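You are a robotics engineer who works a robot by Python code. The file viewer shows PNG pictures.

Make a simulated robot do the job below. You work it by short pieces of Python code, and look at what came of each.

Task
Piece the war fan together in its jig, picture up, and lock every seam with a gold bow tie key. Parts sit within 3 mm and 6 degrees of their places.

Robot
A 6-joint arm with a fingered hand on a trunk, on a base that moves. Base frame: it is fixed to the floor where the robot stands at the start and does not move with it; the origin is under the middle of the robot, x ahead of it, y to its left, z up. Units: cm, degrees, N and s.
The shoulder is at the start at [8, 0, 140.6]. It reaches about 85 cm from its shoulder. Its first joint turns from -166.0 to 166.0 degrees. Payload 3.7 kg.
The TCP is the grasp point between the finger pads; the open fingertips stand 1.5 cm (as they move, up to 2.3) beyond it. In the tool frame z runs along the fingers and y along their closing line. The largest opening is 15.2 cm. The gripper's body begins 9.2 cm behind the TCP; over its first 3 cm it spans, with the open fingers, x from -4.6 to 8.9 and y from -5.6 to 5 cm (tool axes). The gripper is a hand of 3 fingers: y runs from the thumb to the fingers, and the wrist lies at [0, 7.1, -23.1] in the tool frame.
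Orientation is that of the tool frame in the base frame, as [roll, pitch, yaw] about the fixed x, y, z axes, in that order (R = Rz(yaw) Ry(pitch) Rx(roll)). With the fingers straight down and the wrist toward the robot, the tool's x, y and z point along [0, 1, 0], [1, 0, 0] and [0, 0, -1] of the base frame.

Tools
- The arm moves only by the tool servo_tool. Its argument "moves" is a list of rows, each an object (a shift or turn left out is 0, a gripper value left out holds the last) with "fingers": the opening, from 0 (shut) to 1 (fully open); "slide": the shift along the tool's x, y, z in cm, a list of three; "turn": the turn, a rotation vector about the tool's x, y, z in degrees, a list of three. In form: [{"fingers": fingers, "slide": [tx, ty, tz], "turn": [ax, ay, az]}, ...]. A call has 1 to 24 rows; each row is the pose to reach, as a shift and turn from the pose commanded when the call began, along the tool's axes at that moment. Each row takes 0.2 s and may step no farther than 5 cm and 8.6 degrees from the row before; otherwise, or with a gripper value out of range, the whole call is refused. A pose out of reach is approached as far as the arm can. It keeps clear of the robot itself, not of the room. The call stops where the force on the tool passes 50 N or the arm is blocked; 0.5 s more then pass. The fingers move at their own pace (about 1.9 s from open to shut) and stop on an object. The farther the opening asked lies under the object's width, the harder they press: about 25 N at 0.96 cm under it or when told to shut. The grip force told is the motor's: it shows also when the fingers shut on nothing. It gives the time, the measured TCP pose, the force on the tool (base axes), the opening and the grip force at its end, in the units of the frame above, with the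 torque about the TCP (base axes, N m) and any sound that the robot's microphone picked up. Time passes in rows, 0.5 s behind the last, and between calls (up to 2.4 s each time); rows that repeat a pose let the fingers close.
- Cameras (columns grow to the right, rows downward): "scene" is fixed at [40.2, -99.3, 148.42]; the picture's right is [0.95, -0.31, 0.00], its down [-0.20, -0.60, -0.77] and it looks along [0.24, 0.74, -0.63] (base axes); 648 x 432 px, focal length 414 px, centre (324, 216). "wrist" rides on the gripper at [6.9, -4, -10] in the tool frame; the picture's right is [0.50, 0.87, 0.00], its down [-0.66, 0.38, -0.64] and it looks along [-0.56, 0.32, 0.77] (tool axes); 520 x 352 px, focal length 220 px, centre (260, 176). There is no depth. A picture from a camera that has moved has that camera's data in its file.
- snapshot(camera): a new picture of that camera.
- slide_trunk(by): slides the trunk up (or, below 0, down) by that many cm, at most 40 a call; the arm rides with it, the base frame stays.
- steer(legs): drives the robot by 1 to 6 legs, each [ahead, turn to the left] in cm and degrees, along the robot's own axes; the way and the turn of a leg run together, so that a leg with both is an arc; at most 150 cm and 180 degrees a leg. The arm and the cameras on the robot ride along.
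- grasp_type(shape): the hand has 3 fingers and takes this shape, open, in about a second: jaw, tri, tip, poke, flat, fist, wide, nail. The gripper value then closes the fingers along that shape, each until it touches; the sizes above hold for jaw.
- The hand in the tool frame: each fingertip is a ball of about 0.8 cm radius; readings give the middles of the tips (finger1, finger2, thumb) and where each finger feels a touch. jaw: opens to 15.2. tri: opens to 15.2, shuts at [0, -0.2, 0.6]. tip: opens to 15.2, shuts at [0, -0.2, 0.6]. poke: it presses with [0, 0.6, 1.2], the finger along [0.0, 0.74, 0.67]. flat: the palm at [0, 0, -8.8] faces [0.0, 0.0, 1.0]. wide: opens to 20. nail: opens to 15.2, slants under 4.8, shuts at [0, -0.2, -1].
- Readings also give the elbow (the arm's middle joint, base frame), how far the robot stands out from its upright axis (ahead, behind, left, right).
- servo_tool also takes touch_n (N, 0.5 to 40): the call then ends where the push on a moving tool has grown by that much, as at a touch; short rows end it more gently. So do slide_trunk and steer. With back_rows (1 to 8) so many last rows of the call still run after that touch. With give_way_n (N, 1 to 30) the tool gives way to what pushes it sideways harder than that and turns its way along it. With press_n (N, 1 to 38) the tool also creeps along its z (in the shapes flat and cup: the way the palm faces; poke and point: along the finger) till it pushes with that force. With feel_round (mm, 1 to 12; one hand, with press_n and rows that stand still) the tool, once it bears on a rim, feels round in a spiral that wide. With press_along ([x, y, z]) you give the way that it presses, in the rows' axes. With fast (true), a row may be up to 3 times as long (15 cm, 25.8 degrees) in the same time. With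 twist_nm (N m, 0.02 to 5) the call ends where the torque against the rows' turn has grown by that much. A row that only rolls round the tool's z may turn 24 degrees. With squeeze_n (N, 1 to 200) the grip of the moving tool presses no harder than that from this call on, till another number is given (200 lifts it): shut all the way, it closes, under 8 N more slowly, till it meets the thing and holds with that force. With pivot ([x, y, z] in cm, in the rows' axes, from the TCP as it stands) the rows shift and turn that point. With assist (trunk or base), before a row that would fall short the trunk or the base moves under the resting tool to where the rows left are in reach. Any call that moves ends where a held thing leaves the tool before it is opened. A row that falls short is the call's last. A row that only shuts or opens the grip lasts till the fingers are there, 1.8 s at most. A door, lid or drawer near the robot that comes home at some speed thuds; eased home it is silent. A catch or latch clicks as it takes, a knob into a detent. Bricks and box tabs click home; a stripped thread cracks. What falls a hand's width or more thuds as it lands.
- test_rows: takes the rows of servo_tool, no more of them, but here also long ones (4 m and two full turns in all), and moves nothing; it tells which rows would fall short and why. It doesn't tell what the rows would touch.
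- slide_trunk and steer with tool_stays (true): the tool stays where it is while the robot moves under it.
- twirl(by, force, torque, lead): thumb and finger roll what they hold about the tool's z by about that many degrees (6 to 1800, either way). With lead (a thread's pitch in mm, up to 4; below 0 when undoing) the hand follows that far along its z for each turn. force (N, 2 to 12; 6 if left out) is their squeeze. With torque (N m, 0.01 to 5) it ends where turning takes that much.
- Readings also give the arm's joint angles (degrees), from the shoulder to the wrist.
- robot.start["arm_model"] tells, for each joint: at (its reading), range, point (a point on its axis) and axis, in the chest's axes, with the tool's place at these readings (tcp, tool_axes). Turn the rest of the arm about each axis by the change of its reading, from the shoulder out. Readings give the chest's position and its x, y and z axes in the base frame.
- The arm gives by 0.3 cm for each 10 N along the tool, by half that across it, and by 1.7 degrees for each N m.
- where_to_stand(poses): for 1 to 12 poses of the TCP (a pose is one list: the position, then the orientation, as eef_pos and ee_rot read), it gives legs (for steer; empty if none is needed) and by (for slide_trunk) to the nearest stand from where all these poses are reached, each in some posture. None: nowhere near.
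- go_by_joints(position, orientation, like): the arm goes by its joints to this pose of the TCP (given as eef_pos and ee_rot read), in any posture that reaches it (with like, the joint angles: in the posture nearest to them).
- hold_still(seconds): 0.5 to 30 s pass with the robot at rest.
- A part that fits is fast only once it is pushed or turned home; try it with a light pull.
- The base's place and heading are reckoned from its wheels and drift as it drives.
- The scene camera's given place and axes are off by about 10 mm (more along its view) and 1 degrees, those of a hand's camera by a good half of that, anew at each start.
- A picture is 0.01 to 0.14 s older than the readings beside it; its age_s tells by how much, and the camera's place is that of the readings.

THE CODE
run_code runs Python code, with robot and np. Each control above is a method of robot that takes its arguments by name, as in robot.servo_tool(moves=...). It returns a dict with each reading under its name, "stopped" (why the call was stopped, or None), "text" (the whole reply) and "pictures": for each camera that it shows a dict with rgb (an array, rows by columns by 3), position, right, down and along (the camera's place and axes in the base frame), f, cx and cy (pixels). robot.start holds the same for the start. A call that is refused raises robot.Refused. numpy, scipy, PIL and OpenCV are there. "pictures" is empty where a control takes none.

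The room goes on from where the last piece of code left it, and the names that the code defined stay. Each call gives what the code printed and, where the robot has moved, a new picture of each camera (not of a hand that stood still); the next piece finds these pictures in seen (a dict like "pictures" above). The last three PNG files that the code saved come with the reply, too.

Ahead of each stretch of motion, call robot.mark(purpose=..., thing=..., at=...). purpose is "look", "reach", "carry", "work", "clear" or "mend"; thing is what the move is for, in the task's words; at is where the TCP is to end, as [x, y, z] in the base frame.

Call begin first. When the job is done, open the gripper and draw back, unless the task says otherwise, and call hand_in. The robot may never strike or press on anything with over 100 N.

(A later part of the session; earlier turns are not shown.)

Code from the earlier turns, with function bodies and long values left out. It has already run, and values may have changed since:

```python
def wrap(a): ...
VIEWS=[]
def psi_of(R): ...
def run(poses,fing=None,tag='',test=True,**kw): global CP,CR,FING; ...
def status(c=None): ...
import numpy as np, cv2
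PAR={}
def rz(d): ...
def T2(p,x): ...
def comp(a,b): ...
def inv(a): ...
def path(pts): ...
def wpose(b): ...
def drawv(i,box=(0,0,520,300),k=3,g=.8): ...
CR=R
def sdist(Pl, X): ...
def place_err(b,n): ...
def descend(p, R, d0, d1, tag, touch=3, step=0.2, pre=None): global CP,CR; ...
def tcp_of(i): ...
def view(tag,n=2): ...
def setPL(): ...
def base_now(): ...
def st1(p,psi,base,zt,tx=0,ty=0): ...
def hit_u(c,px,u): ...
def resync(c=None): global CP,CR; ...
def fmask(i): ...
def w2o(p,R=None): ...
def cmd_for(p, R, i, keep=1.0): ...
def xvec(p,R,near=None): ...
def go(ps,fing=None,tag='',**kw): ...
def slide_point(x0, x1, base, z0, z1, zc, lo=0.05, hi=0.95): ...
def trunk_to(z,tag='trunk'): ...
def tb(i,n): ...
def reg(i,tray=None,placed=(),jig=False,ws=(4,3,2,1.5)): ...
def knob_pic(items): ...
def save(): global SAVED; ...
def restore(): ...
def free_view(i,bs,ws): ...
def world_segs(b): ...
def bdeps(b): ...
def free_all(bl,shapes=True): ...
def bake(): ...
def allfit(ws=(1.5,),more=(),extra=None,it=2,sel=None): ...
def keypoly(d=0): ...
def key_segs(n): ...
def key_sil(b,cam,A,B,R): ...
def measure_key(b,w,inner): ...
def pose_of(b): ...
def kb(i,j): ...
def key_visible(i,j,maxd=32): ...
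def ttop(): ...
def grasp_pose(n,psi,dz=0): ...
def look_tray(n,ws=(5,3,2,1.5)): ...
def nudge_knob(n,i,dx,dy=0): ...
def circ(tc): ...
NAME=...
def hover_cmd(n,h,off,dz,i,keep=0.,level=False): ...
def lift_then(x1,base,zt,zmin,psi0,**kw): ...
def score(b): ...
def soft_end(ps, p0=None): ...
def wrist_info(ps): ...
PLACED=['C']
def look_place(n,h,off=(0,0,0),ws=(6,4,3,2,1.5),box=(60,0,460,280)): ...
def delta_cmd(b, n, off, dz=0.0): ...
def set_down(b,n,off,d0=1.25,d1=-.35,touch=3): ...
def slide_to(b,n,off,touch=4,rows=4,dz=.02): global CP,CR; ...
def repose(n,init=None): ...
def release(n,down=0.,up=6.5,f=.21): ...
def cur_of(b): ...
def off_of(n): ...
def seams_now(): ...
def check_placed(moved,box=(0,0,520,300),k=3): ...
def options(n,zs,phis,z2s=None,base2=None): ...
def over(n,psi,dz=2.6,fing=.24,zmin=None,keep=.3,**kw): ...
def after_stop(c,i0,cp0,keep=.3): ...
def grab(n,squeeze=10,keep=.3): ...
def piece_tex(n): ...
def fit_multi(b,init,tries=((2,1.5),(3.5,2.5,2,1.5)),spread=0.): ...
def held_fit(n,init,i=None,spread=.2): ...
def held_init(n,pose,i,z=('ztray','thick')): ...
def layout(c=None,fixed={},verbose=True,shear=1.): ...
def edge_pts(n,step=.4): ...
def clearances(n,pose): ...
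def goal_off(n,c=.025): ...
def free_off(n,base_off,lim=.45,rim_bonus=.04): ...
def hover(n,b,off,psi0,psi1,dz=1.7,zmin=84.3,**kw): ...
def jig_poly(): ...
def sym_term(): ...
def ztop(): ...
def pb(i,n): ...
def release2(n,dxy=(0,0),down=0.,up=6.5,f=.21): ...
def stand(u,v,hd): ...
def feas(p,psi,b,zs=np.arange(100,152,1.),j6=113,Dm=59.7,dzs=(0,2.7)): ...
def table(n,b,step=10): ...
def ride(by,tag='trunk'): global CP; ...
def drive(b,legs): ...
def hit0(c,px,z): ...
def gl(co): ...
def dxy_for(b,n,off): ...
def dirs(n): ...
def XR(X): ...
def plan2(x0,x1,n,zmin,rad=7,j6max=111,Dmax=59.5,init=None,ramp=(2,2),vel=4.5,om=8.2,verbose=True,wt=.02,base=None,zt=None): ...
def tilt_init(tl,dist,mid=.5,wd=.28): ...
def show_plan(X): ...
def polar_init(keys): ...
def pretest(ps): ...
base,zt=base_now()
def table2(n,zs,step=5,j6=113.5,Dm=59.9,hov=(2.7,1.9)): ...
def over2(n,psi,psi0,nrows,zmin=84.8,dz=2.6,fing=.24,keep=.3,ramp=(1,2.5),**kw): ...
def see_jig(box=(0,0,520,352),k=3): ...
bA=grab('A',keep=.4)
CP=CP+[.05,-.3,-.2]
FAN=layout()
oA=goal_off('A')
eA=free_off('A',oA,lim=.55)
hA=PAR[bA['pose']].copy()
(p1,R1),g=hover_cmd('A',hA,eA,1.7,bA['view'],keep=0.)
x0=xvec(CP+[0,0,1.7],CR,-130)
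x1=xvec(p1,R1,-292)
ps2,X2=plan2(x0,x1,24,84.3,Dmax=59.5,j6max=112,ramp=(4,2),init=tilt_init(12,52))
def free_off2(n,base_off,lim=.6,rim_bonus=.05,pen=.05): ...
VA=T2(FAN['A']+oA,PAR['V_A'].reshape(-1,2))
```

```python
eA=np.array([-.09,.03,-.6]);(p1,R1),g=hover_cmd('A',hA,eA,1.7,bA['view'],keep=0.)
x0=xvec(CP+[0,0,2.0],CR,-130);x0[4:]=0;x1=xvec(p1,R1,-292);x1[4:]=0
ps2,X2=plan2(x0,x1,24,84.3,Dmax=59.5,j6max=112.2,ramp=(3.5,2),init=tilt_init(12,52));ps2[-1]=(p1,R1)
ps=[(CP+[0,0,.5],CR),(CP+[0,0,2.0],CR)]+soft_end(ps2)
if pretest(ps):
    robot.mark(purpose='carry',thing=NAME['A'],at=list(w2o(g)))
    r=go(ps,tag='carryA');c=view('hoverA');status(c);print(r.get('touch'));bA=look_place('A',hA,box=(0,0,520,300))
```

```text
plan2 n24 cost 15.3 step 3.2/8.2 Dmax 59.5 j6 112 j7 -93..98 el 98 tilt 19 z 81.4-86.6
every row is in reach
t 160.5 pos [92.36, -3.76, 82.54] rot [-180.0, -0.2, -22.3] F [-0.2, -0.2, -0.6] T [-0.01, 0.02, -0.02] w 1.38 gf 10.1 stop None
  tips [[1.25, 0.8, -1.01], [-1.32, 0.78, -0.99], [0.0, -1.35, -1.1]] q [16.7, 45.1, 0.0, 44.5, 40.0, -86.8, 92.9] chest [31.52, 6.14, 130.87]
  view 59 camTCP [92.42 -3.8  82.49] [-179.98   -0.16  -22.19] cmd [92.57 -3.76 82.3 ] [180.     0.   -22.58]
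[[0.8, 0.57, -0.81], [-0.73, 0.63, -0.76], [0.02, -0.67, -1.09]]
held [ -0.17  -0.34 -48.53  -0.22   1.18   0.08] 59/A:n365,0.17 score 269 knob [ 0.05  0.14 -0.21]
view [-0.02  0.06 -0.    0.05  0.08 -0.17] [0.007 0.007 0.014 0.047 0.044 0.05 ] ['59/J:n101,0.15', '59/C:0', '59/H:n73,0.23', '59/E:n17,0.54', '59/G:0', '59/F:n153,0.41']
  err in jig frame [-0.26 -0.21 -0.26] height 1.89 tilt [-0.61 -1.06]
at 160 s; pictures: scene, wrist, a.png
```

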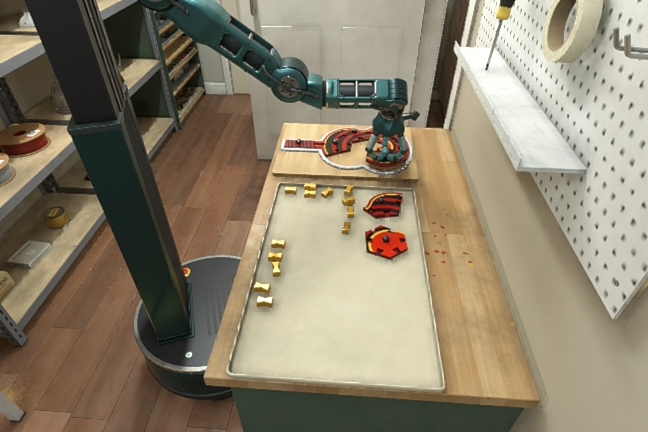

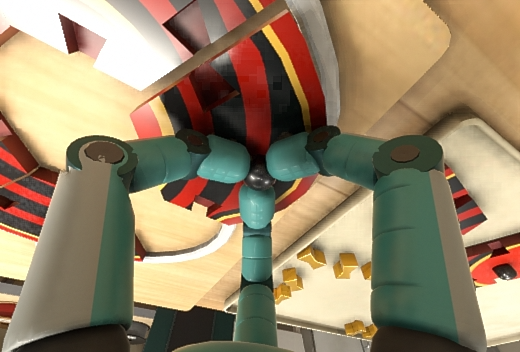

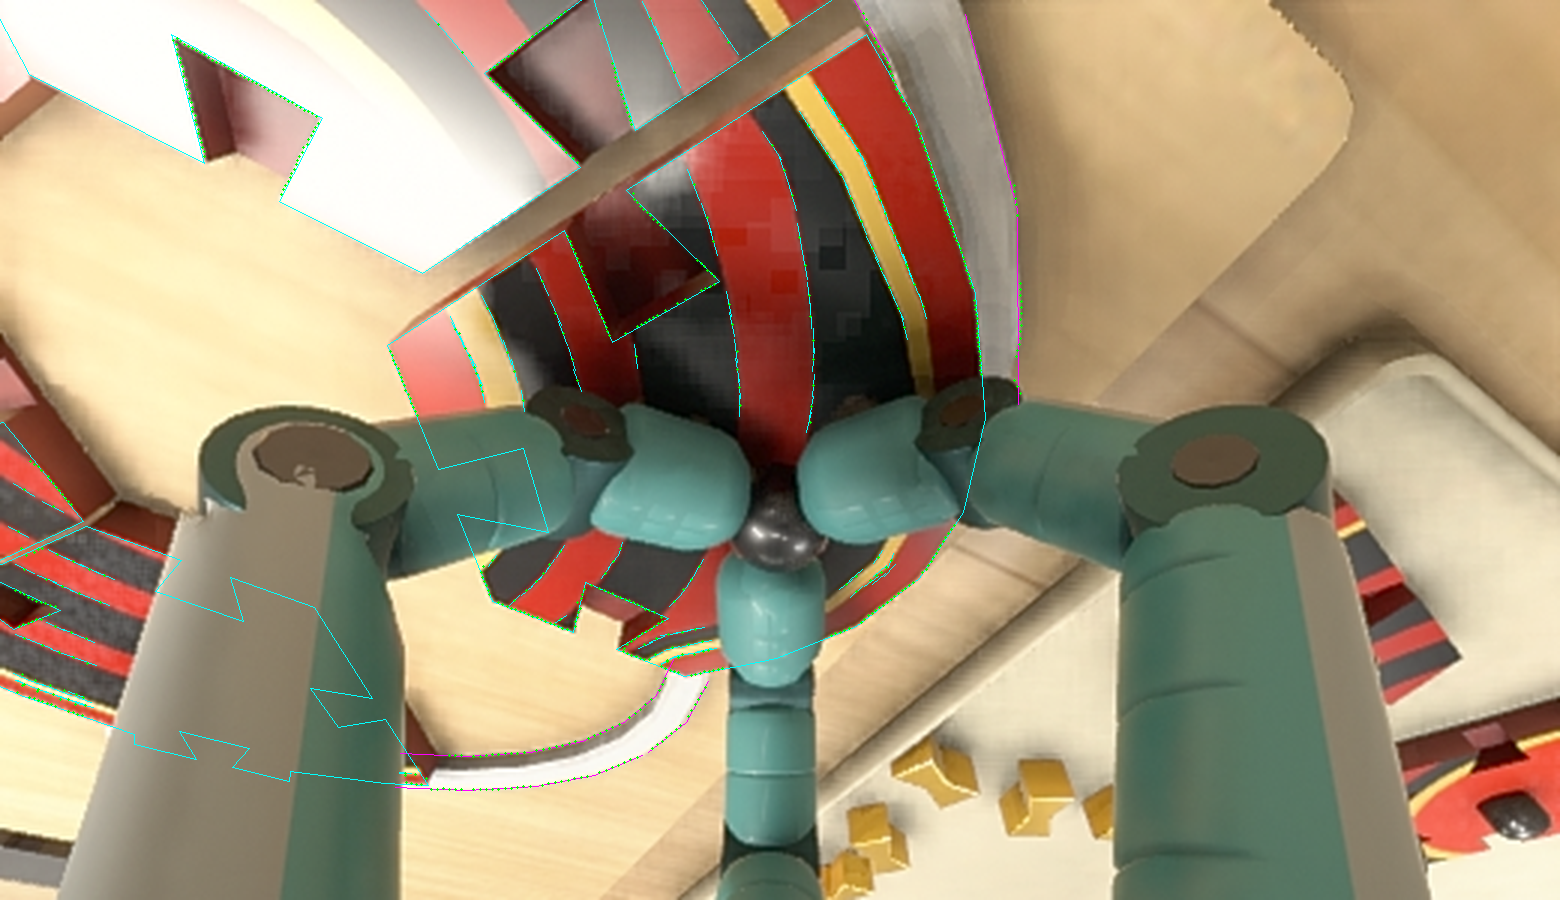

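```python
def delta_cmd2(b,n,off,dz=0.,keep=1.):
    R_,t_=wpose(b);cur=np.r_[t_[:2],np.degrees(np.arctan2(R_[1,0]-R_[0,1],R_[0,0]+R_[1,1]))];T=comp(PAR['J@j'],FAN[n]+np.array(off,float));Rz=rz(wrap(T[2]-cur[2]))
    t,Rt=tcp_of(b['view']);return cmd_for(np.r_[T[:2],ztop()+dz]+Rz@(t-t_),Rz@Rt,b['view'],keep)
def near(b,n,off,h=1.3,keep=.6):
    p,R=delta_cmd2(b,n,off,h,keep);r=run(path([(p+[0,0,.15],R,2),(p,R,1)]),tag='near'+n,touch_n=3);c=view('near'+n);status(c)
    b=look_place(n,PAR[b['pose']],ws=(3,2,1.5));print({k:round(float(v),2) for k,v in clearances(n,comp(inv(PAR['J@j']),cur_of(b))).items()});return b
save();allfit();FAN=layout();oA=goal_off('A');eA=free_off2('A',oA,.4,pen=.02)+[-.015,0,0];place_err(bA,'A')
bA=near(bA,'A',eA,1.35)
```

```text
gap,clear [0.071 0.088]
gap,clear [0.101 0.1  ]
HC[ 0.03 -0.08 -0.11] HE[0.11 0.06 0.2 ] EG[ 0.05 -0.02 -0.4 ] GF[ 0.02 -0.03 -0.2 ] FA[ 0.12 -0.06  0.73] AB[ 0.09  0.   -0.42] BH[0.1  0.01 0.01] HD[ 0.09 -0.    0.13] BD[ 0.13 -0.01  0.24] AD[ 0.12  0.02 -0.38] FD[ 0.09 -0.07  0.47] GD[0.09 0.03 0.23] ED[ 0.2   0.01 -4.37]
goal A [ 0.02 -0.02  0.25] {'rim': 0.01, 'F': 0.07}
entry [-0.07  0.03 -0.48] {'rim': 0.08, 'F': 0.13}
  err in jig frame [-0.25 -0.2  -0.23] height 1.9 tilt [-0.63 -1.04]
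t 161.6 pos [92.65, -3.57, 81.93] rot [-180.0, -0.1, -22.8] F [-0.3, 0.1, -1.2] T [-0.01, -0.04, -0.05] w 1.38 gf 10.0 stop None
  tips [[1.25, 0.8, -1.01], [-1.32, 0.78, -0.99], [0.0, -1.35, -1.1]] q [16.5, 46.0, 0.0, 41.5, 40.0, -84.7, 92.1] chest [31.54, 6.14, 130.87]
  view 60 camTCP [92.76 -3.61 81.96] [-180.     -0.06  -22.79] cmd [92.75 -3.61 81.83] [-179.99   -0.04  -22.72]
held [ -0.17  -0.34 -48.55  -0.22   1.25   0.05] 60/A:n349,0.16 score 262 knob [ 0.05  0.14 -0.2 ]
view [-0.02 -0.01  0.01  0.   -0.03 -0.03] [0.006 0.005 0.012 0.044 0.04  0.044] ['60/J:n104,0.18', '60/C:0', '60/H:n75,0.26', '60/E:n19,0.45', '60/G:0', '60/F:n174,0.33']
  err in jig frame [ 0.01  0.04 -0.73] height 1.37 tilt [-0.63 -1.11]
{'rim': -0.0, 'F': 0.07}
at 162 s; pictures: scene, wrist, a.png
```

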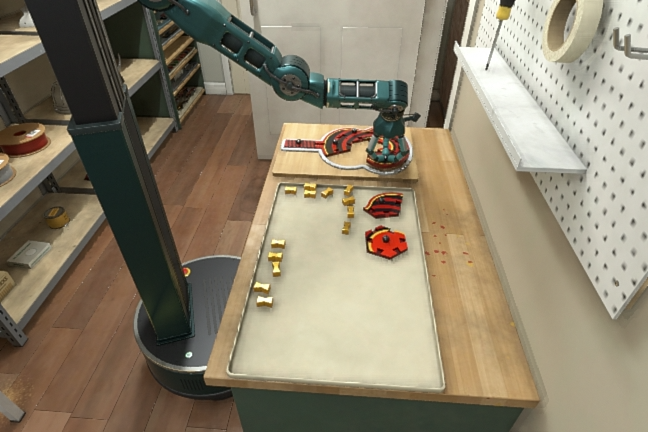

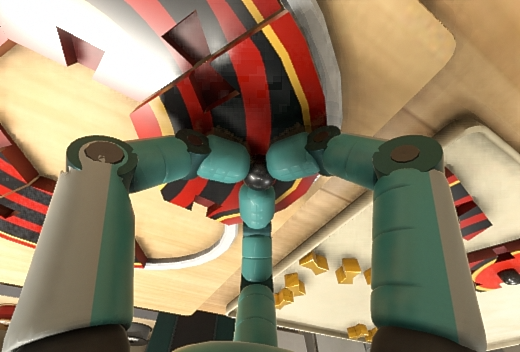

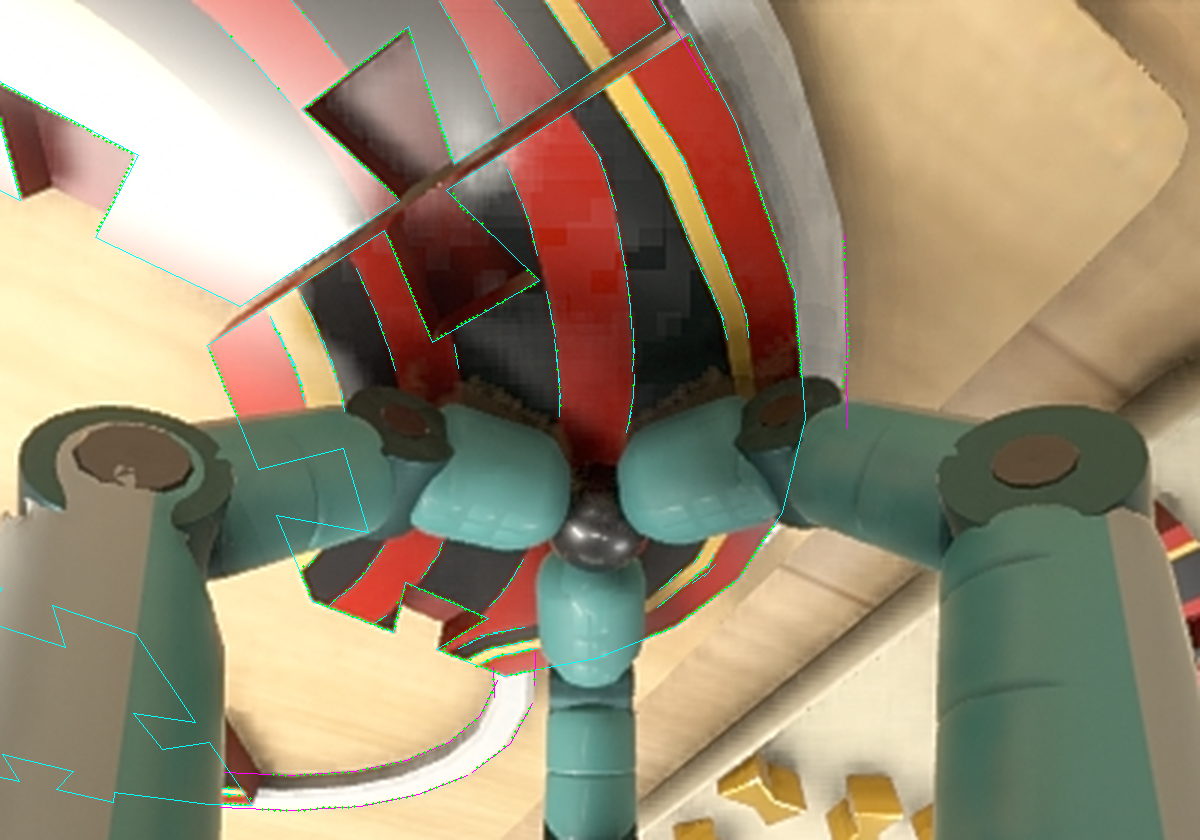

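```python
def set_down2(b,n,off,d0=1.2,d1=-.4,touch=3,keep=1.):
    i=b['view'];p,R=delta_cmd2(b,n,off,0,keep);cp0=CP.copy()
    r=descend(p,R,d0,d1,'set'+n,touch=touch);c=view('set'+n);after_stop(c,i,cp0);status(c);print(r.get('touch'))
    b=look_place(n,PAR[b['pose']],ws=(3,2,1.5));print({k:round(float(v),2) for k,v in clearances(n,comp(inv(PAR['J@j']),cur_of(b))).items()});return b
bA=set_down2(bA,'A',eA)
```

```text
STOPPED stopped in row 10: the force on the tool changed by as much as was asked; the commanded pose now lies on the row's line, as far along as the tool got
t 164.1 pos [92.57, -3.69, 80.68] rot [180.0, -0.2, -22.3] F [0.9, 0.3, 0.2] T [-0.03, 0.05, 0.0] w 1.41 gf 9.5 stop stopped in row 10: the force on the tool changed by as much as was asked; the commanded pose now lies on the row's line, as far along as the tool got
  tips [[1.25, 0.83, -1.1], [-1.33, 0.84, -1.11], [0.08, -1.41, -1.11]] q [16.5, 47.0, 0.0, 36.4, 40.3, -81.9, 89.1] chest [31.5, 6.14, 130.87]
  view 61 camTCP [92.71 -3.58 80.54] [179.99  -0.26 -22.22] cmd [92.67 -3.58 80.5 ] [-179.99   -0.04  -22.46]
[[0.84, 0.61, -0.86], [-0.79, 0.66, -0.84], [0.02, -0.71, -1.08]]
held [ -0.16  -0.35 -48.67  -0.23   0.04  -0.05] 61/A:n363,0.25 score 223 knob [ 0.06  0.14 -0.23]
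view [-0.09 -0.02  0.04  0.05  0.1  -0.07] [0.005 0.005 0.008 0.037 0.034 0.038] ['61/J:n137,0.16', '61/C:0', '61/H:n35,0.22', '61/E:0', '61/G:0', '61/F:n206,0.28']
  err in jig frame [-0.1   0.02 -0.32] height -0.01 tilt [-0.11  0.01]
{'rim': 0.04, 'F': 0.15}
at 164 s; pictures: scene, wrist, a.png
```

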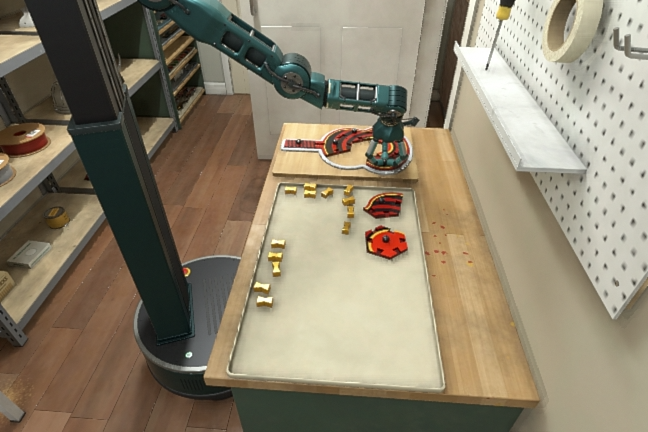

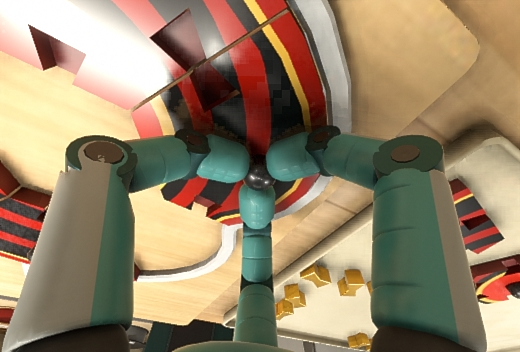

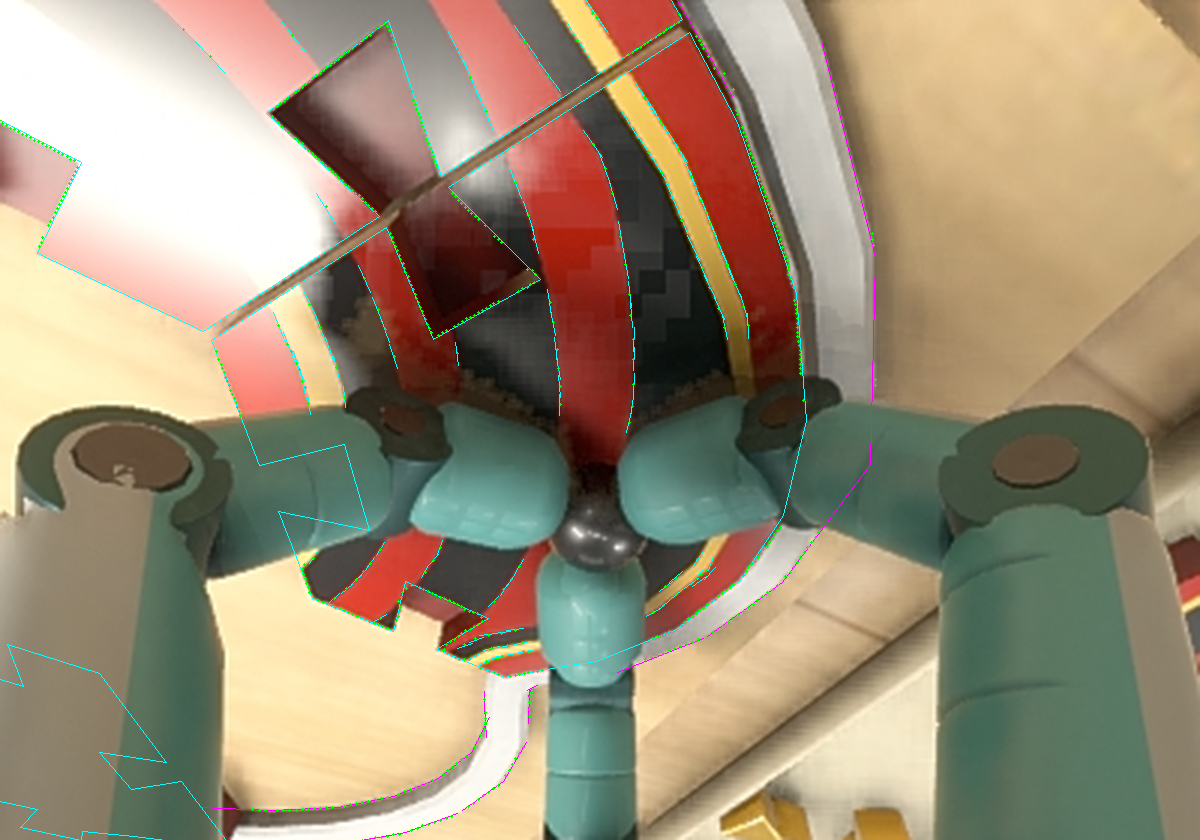

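```python
bA=slide_to(bA,'A',oA+[.03,0,.05],dz=0.02,rows=3)
print(clearances('A',comp(inv(PAR['J@j']),cur_of(bA))))
```

```text
t 165.2 pos [92.58, -3.64, 80.68] rot [-179.9, -0.2, -21.7] F [1.0, 0.1, 0.4] T [-0.01, 0.01, 0.0] w 1.41 gf 10.4 stop None
  tips [[1.25, 0.83, -1.1], [-1.33, 0.8, -1.04], [0.08, -1.41, -1.11]] q [16.5, 47.1, 0.0, 36.1, 40.3, -82.0, 88.6] chest [31.52, 6.15, 130.87]
  view 62 camTCP [92.68 -3.52 80.56] [179.86  -0.13 -21.74] cmd [92.8  -3.67 80.52] [-179.99   -0.04  -21.84]
held [ -0.17  -0.35 -48.65  -0.22   0.06  -0.06] 62/A:n321,0.18 score 230 knob [ 0.05  0.14 -0.22]
view [-0.05 -0.02  0.02  0.07 -0.01 -0.08] [0.005 0.005 0.008 0.038 0.035 0.038] ['62/J:n165,0.27', '62/C:0', '62/H:n34,0.23', '62/E:0', '62/G:0', '62/F:n203,0.37']
  err in jig frame [-0.13  0.07  0.16] height -0.02 tilt [-0.05  0.03]
{'rim': np.float64(0.03509084607243246), 'F': np.float64(0.0790605441662787)}
at 165 s; pictures: scene, wrist, a.png
```

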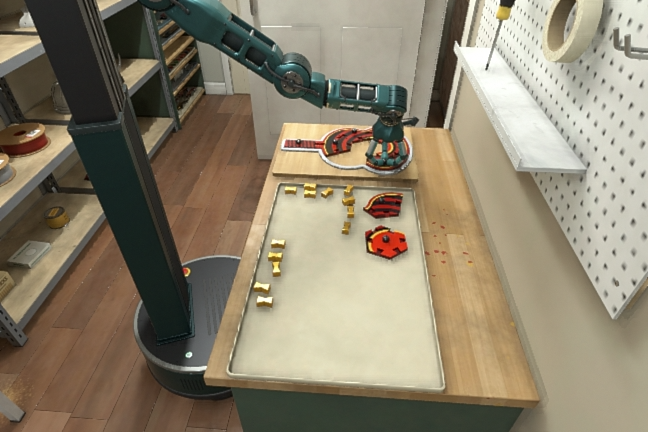

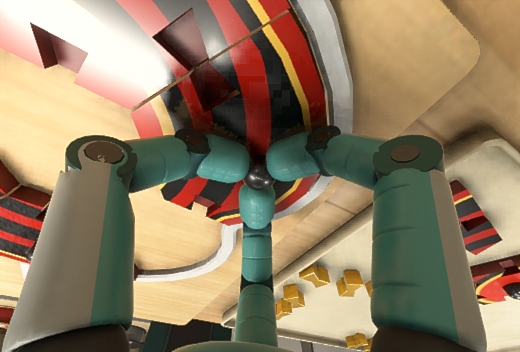

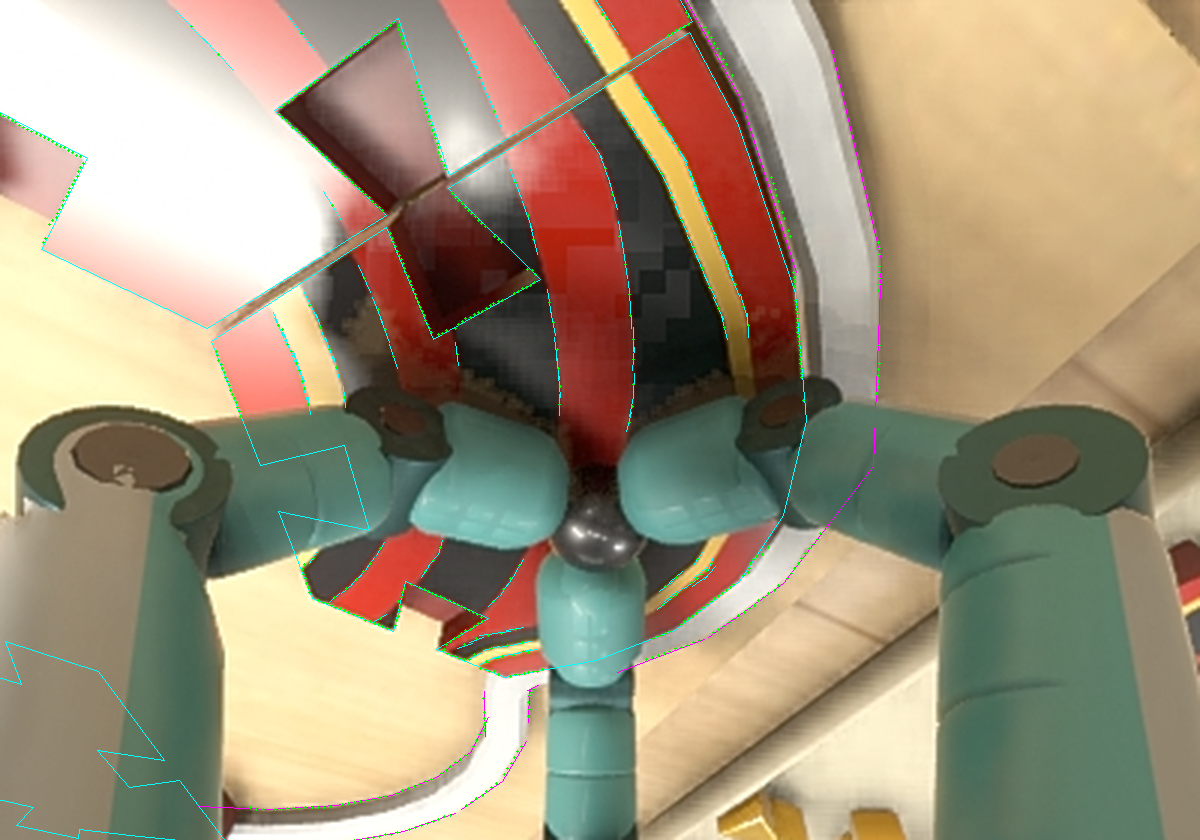

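```python
bA=slide_to(bA,'A',oA+[.04,-.01,.05],dz=0.0,rows=3)
print(clearances('A',comp(inv(PAR['J@j']),cur_of(bA))))
```

```text
t 166.3 pos [92.79, -3.78, 80.52] rot [-179.9, -0.3, -21.6] F [-0.4, 1.8, 2.5] T [-0.02, 0.0, -0.01] w 1.41 gf 10.0 stop None
  tips [[1.25, 0.83, -1.1], [-1.32, 0.84, -1.15], [0.08, -1.41, -1.11]] q [16.6, 48.5, 0.0, 33.1, 40.5, -80.9, 87.4] chest [31.43, 6.38, 130.91]
  view 63 camTCP [92.98 -3.78 80.65] [179.99  -0.1  -21.73] cmd [92.95 -3.84 80.52] [-179.99   -0.04  -21.7 ]
held [ -0.18  -0.36 -47.86  -0.23   0.05  -0.14] 63/A:n327,0.19 score 229 knob [ 0.04  0.13 -0.23]
view [-0.19  0.07 -0.09 -0.05 -0.13 -0.09] [0.006 0.005 0.008 0.038 0.034 0.04 ] ['63/J:n144,0.16', '63/C:0', '63/H:n33,0.23', '63/E:0', '63/G:0', '63/F:n202,0.49']
  err in jig frame [ 0.07 -0.01  0.96] height -0.03 tilt [-0.1  -0.01]
{'rim': np.float64(-0.013042767691658923), 'F': np.float64(-0.013014376852509078)}
at 166 s; pictures: scene, wrist, a.png
```

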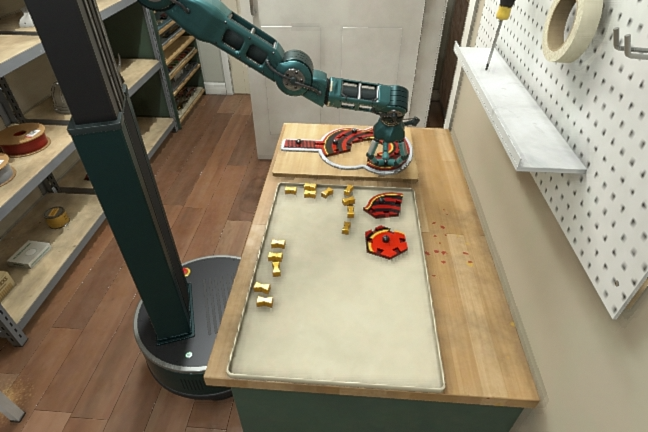

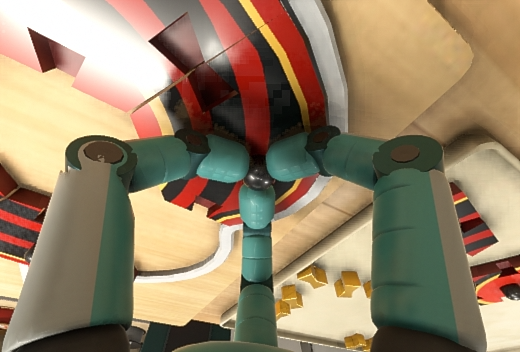

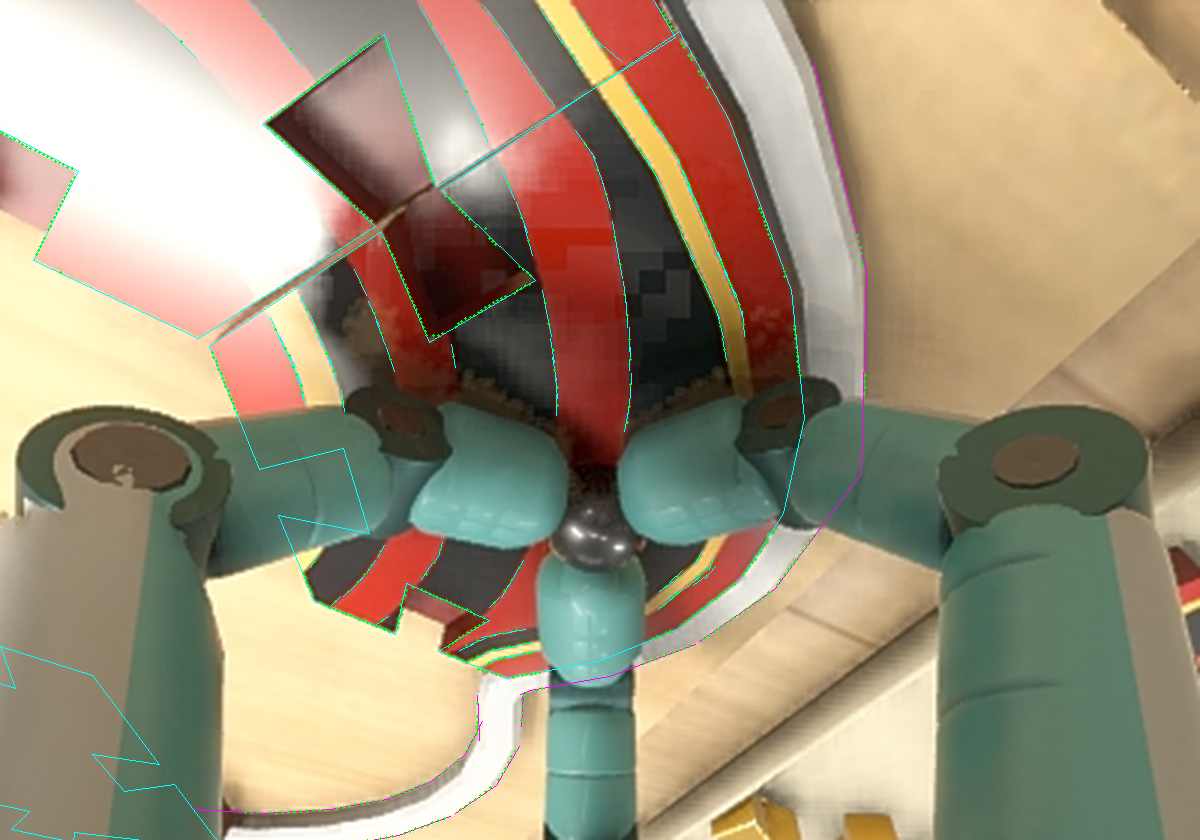

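```python
def release3(n,dxy=(0,0),dth=0.,down=0.,up=4.5,f=.21):
    p0=CP+[dxy[0],dxy[1],-down];R0=rz(dth)@CR;robot.mark(purpose='clear',thing=NAME.get(n,n),at=list(p0+[0,0,up]))
    ps=[(p0,R0)]*2+[(p0+[0,0,z],R0) for z in (0.02,.06,.25,1.6,(1.6+up)/2+.5,up)]
    return run(ps,fing=[None,None]+[f,f,f,f,.24,.24],tag='clear'+n)
r=release3('A',(-.02,.04),-.7,down=-.04);c=view('clearA');status(c)
repose('A',cur_of(bA));PLACED.append('A');check_placed('A');save()
```

```text
t 169.1 pos [92.88, -3.87, 85.19] rot [179.9, -0.3, -22.2] F [0.4, 0.0, -0.1] T [-0.01, 0.02, -0.01] w 3.57 gf 0.2 stop None
  tips [[2.34, 1.31, -0.92], [-2.21, 1.31, -0.98], [0.01, -2.66, -0.89]] q [16.5, 45.6, 0.0, 49.4, 39.8, -90.8, 96.4] chest [31.3, 6.15, 130.9]
  view 64 camTCP [92.84 -3.61 85.21] [179.89  -0.22 -22.27] cmd [92.93 -3.8  85.06] [-179.99   -0.04  -22.4 ]
view [ 0.   -0.13 -0.01 -0.05 -0.05 -0.12] ['64/J:n132,0.21', '64/C:0', '64/H:n92,0.23', '64/E:n51,0.35', '64/G:n46,0.58', '64/F:n140,0.33', '64/A:n330,0.26'] [array([0.01, 0.01, 0.14])]
seams (gap,shear,angle): HC[ 0.03 -0.08 -0.11] HE[0.11 0.06 0.2 ] EG[ 0.05 -0.02 -0.4 ] GF[ 0.02 -0.03 -0.2 ] FA[ 0.06 -0.03  1.29]
off place: C[-0.02 -0.04 -0.2 ] H[-0.04  0.    0.05] E[0.01 0.01 0.17] G[0.   0.02 0.03] F[ 0.    0.07 -0.24] A[0.07 0.01 0.81]
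at 169 s; pictures: scene, wrist, a.png
```

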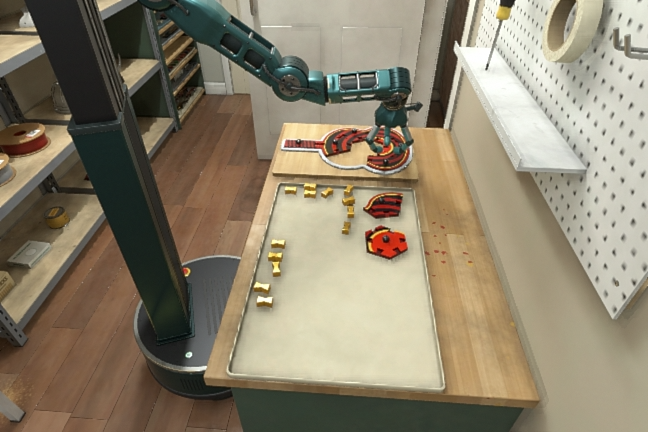

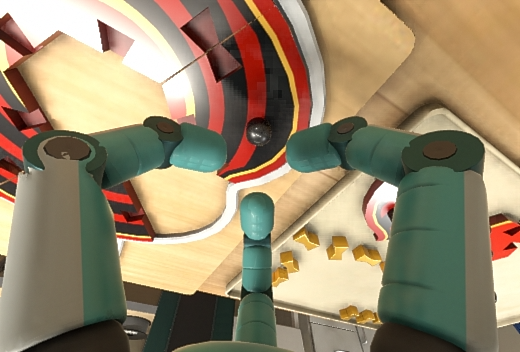

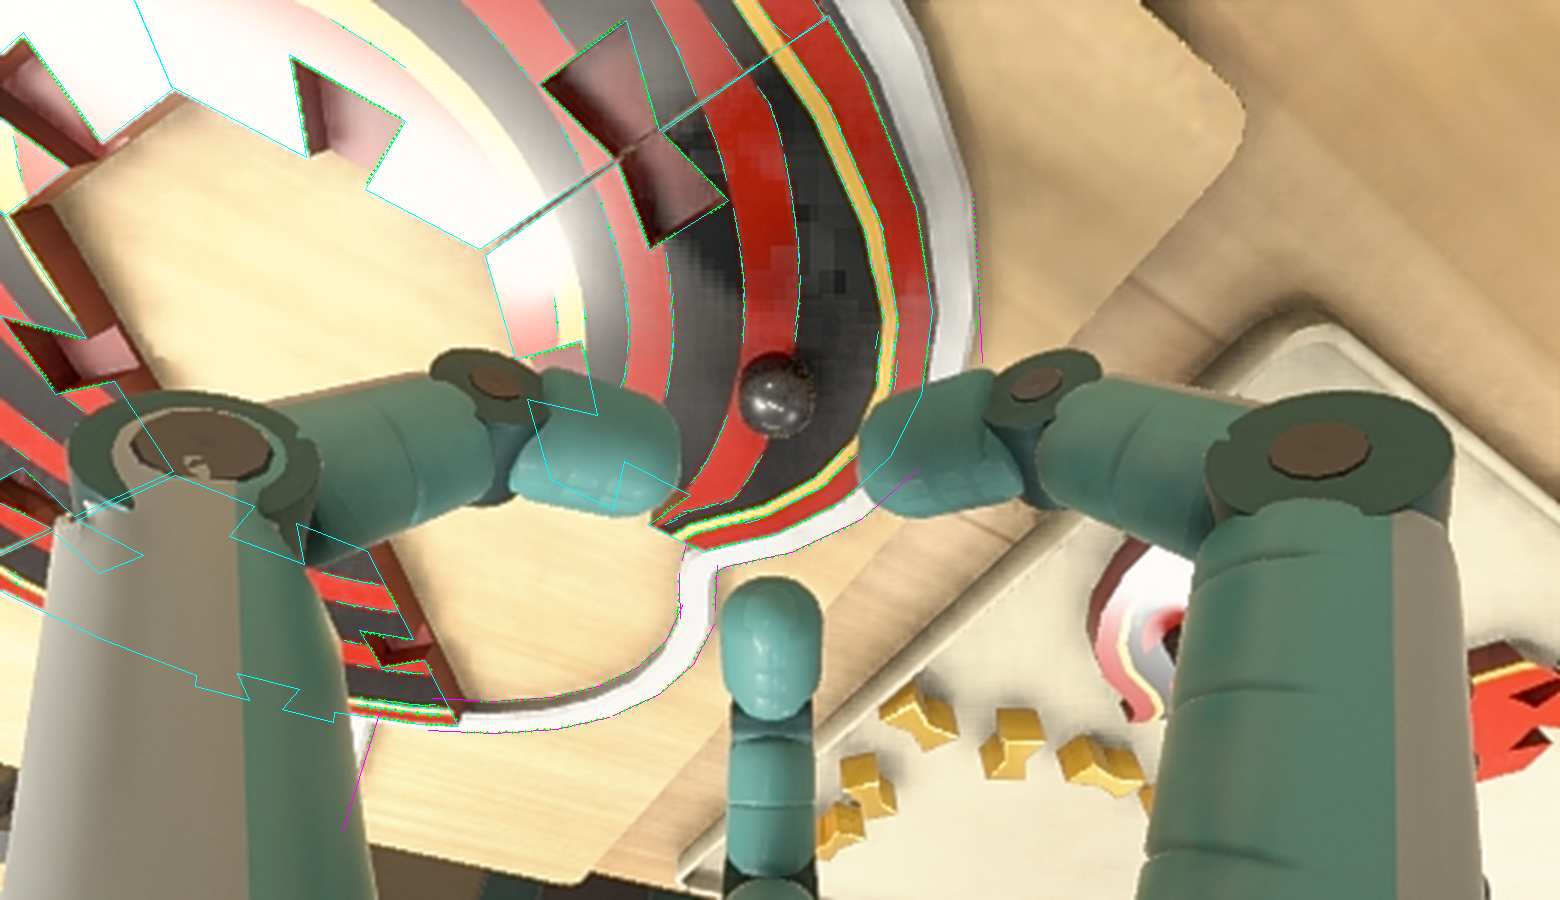

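```python
base,zt=base_now();k1,k2,d1,d2,dl=dirs('B');print(d1,d2,dl)
for z in (135,136,137,138):
    for ph in (12,15,18,21): print(z,ph,st1([*k1,79.3],d1+ph,base,z),st1([*k1,82.1],d1+ph,base,z)[1:3],'|',round(wrap(d1+ph+dl-d2)),st1([*k2,80.5],d1+ph+dl,base,z),st1([*k2,82.3],d1+ph+dl,base,z)[1])
oB=goal_off('B');eB=free_off2('B',oB,.4,pen=.02)
```

```text
-30.12218645790516 -5.684667027452983 130.18439170165937
135 12 [  55.6   50.4 -161.9  106.3] [  56.8 -163.4] | 118 [ 57.3 108.8 -59.4 108.7] 112.6
135 15 [  55.6   51.  -157.5  106.4] [  57.3 -159.4] | 121 [ 57.5 109.8 -56.6 109. ] 113.6
135 18 [  55.7   51.7 -153.1  106.5] [  58.  -155.4] | 124 [ 57.8 110.6 -53.8 109.3] 114.6
135 21 [  55.8   52.6 -148.9  106.6] [  58.8 -151.5] | 127 [ 58.  111.4 -50.9 109.6] 115.5
136 12 [  56.1   47.9 -161.2  107.5] [  54.5 -162.9] | 118 [ 57.9 106.5 -57.9 109.9] 110.5
136 15 [  56.2   48.6 -156.6  107.5] [  55.1 -158.7] | 121 [ 58.1 107.4 -55.1 110.2] 111.5
136 18 [  56.3   49.3 -152.2  107.6] [  55.8 -154.6] | 124 [ 58.3 108.2 -52.2 110.6] 112.4
136 21 [  56.4   50.2 -147.8  107.7] [  56.6 -150.6] | 127 [ 58.6 108.8 -49.4 110.9] 113.3
137 12 [  56.8   45.4 -160.4  108.6] [  52.3 -162.3] | 118 [ 58.4 104.1 -56.2 111.2] 108.4
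137 15 [  56.8   46.  -155.7  108.7] [  52.9 -158.1] | 121 [ 58.7 104.8 -53.4 111.6] 109.3
137 18 [  56.9   46.8 -151.1  108.8] [  53.6 -153.8] | 124 [ 58.9 105.4 -50.5 112. ] 110.1
137 21 [  57.    47.7 -146.6  108.9] [  54.4 -149.7] | 127 [ 59.1 106.  -47.7 112.3] 110.9
138 12 [  57.4   42.7 -159.5  109.9] [  49.9 -161.7] | 118 [ 59.  101.3 -54.4 112.6] 106.1
138 15 [  57.4   43.4 -154.6  109.9] [  50.5 -157.3] | 121 [ 59.2 101.9 -51.6 113.1] 106.9
138 18 [  57.5   44.2 -149.8  110.1] [  51.2 -153. ] | 124 [ 59.5 102.3 -48.7 113.5] 107.6
138 21 [  57.7   45.1 -145.2  110.2] [  52.1 -148.7] | 127 [ 59.7 102.6 -45.8 114. ] 108.3
gap,clear [0.1 0.1]
HC[ 0.03 -0.08 -0.11] HE[0.11 0.06 0.2 ] EG[ 0.05 -0.02 -0.4 ] GF[ 0.02 -0.03 -0.2 ] FA[ 0.06 -0.03  1.29] AB[ 0.12  0.01 -1.02] BH[0.11 0.01 0.04] HD[0.09 0.   0.15] BD[ 0.13 -0.02  0.3 ] AD[ 0.11  0.03 -0.92] FD[ 0.08 -0.07  0.5 ] GD[0.09 0.02 0.25] ED[ 0.2   0.01 -4.34]
goal B [-0.01 -0.05 -0.01] {'rim': -0.03, 'H': 0.11, 'A': 0.08}
entry [0.01 0.02 0.02] {'rim': 0.02, 'H': 0.07, 'A': 0.06}
at 169 s; pictures: none, as the robot has not moved
```

```python
psB=d1+13
robot.mark(purpose='reach',thing=NAME['B'],at=list(w2o(grasp_pose('B',psB)[0])))
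ride(136-base_now()[1]-.1);c=view('high');resync(c);status(c);see_jig()
c=over2('B',psB,68,13,j6max=112.5,Dmax=59.8)
look_tray('B')
```

```text
t 170.3 pos [92.95, -3.83, 90.23] rot [179.9, -0.2, -22.3] F [0.0, 0.8, 0.8] T [-0.01, -0.02, 0.01] w 3.57 gf 0.1 stop None
  tips [[2.34, 1.31, -0.92], [-2.21, 1.31, -0.98], [0.01, -2.66, -0.89]] q [16.5, 45.8, 0.0, 49.0, 39.8, -90.7, 96.3] chest [31.35, 6.26, 135.83]
t 170.3 pos [92.95, -3.83, 90.23] rot [179.9, -0.2, -22.3] F [0.0, 0.8, 0.8] T [-0.01, -0.02, 0.01] w 3.57 gf 0.1 stop None
  tips [[2.34, 1.31, -0.92], [-2.21, 1.31, -0.98], [0.01, -2.66, -0.89]] q [16.5, 45.8, 0.0, 49.0, 39.8, -90.7, 96.3] chest [31.35, 6.26, 135.83]
  view 65 camTCP [92.95 -3.71 90.15] [179.98  -0.16 -22.32] cmd [92.95 -3.75 90.18] [179.98  -0.16 -22.32]
view 65 [-0.07 -0.03  0.01 -0.06 -0.02 -0.01] 65/B:n49,0.52 65/D:n8,0.17 65/C:n41,0.21 65/H:n107,0.35 65/E:n149,0.20 65/G:n73,0.63 65/F:n133,0.18 65/A:n356,0.22 65/J:n177,0.21
plan2 n13 cost 6.0 step 1.7/7.0 Dmax 58.1 j6 90 j7 -161..-96 el 107 tilt 0 z 82.2-90.2
wrist farthest [ 86.5  23.9 112.9] tcp u max 87.2
every row is in reach
t 173.6 pos [84.04, -20.26, 82.21] rot [-179.9, 0.1, -107.1] F [0.0, 0.3, -0.6] T [0.0, 0.0, -0.03] w 3.57 gf 0.0 stop None
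  tips [[2.34, 1.31, -0.92], [-2.21, 1.31, -0.98], [0.01, -2.66, -0.89]] q [31.3, 26.9, 0.0, 66.9, 12.2, -55.4, 161.2] chest [31.32, 6.25, 135.83]
  view 66 camTCP [ 84.17 -20.18  82.18] [-179.9     0.24 -107.11] cmd [ 84.16 -20.17  82.19] [-179.99    0.01 -107.12]
view 66 [0. 0. 0. 0. 0. 0.] 
B moved by [ 0.01 -0.06 -0.04] 66/B:n197,0.35
[ 0.    0.04  0.04 -0.04  0.04 -0.02] 66/B:n198,0.27
at 174 s; pictures: scene, wrist, b.png, a.png
```

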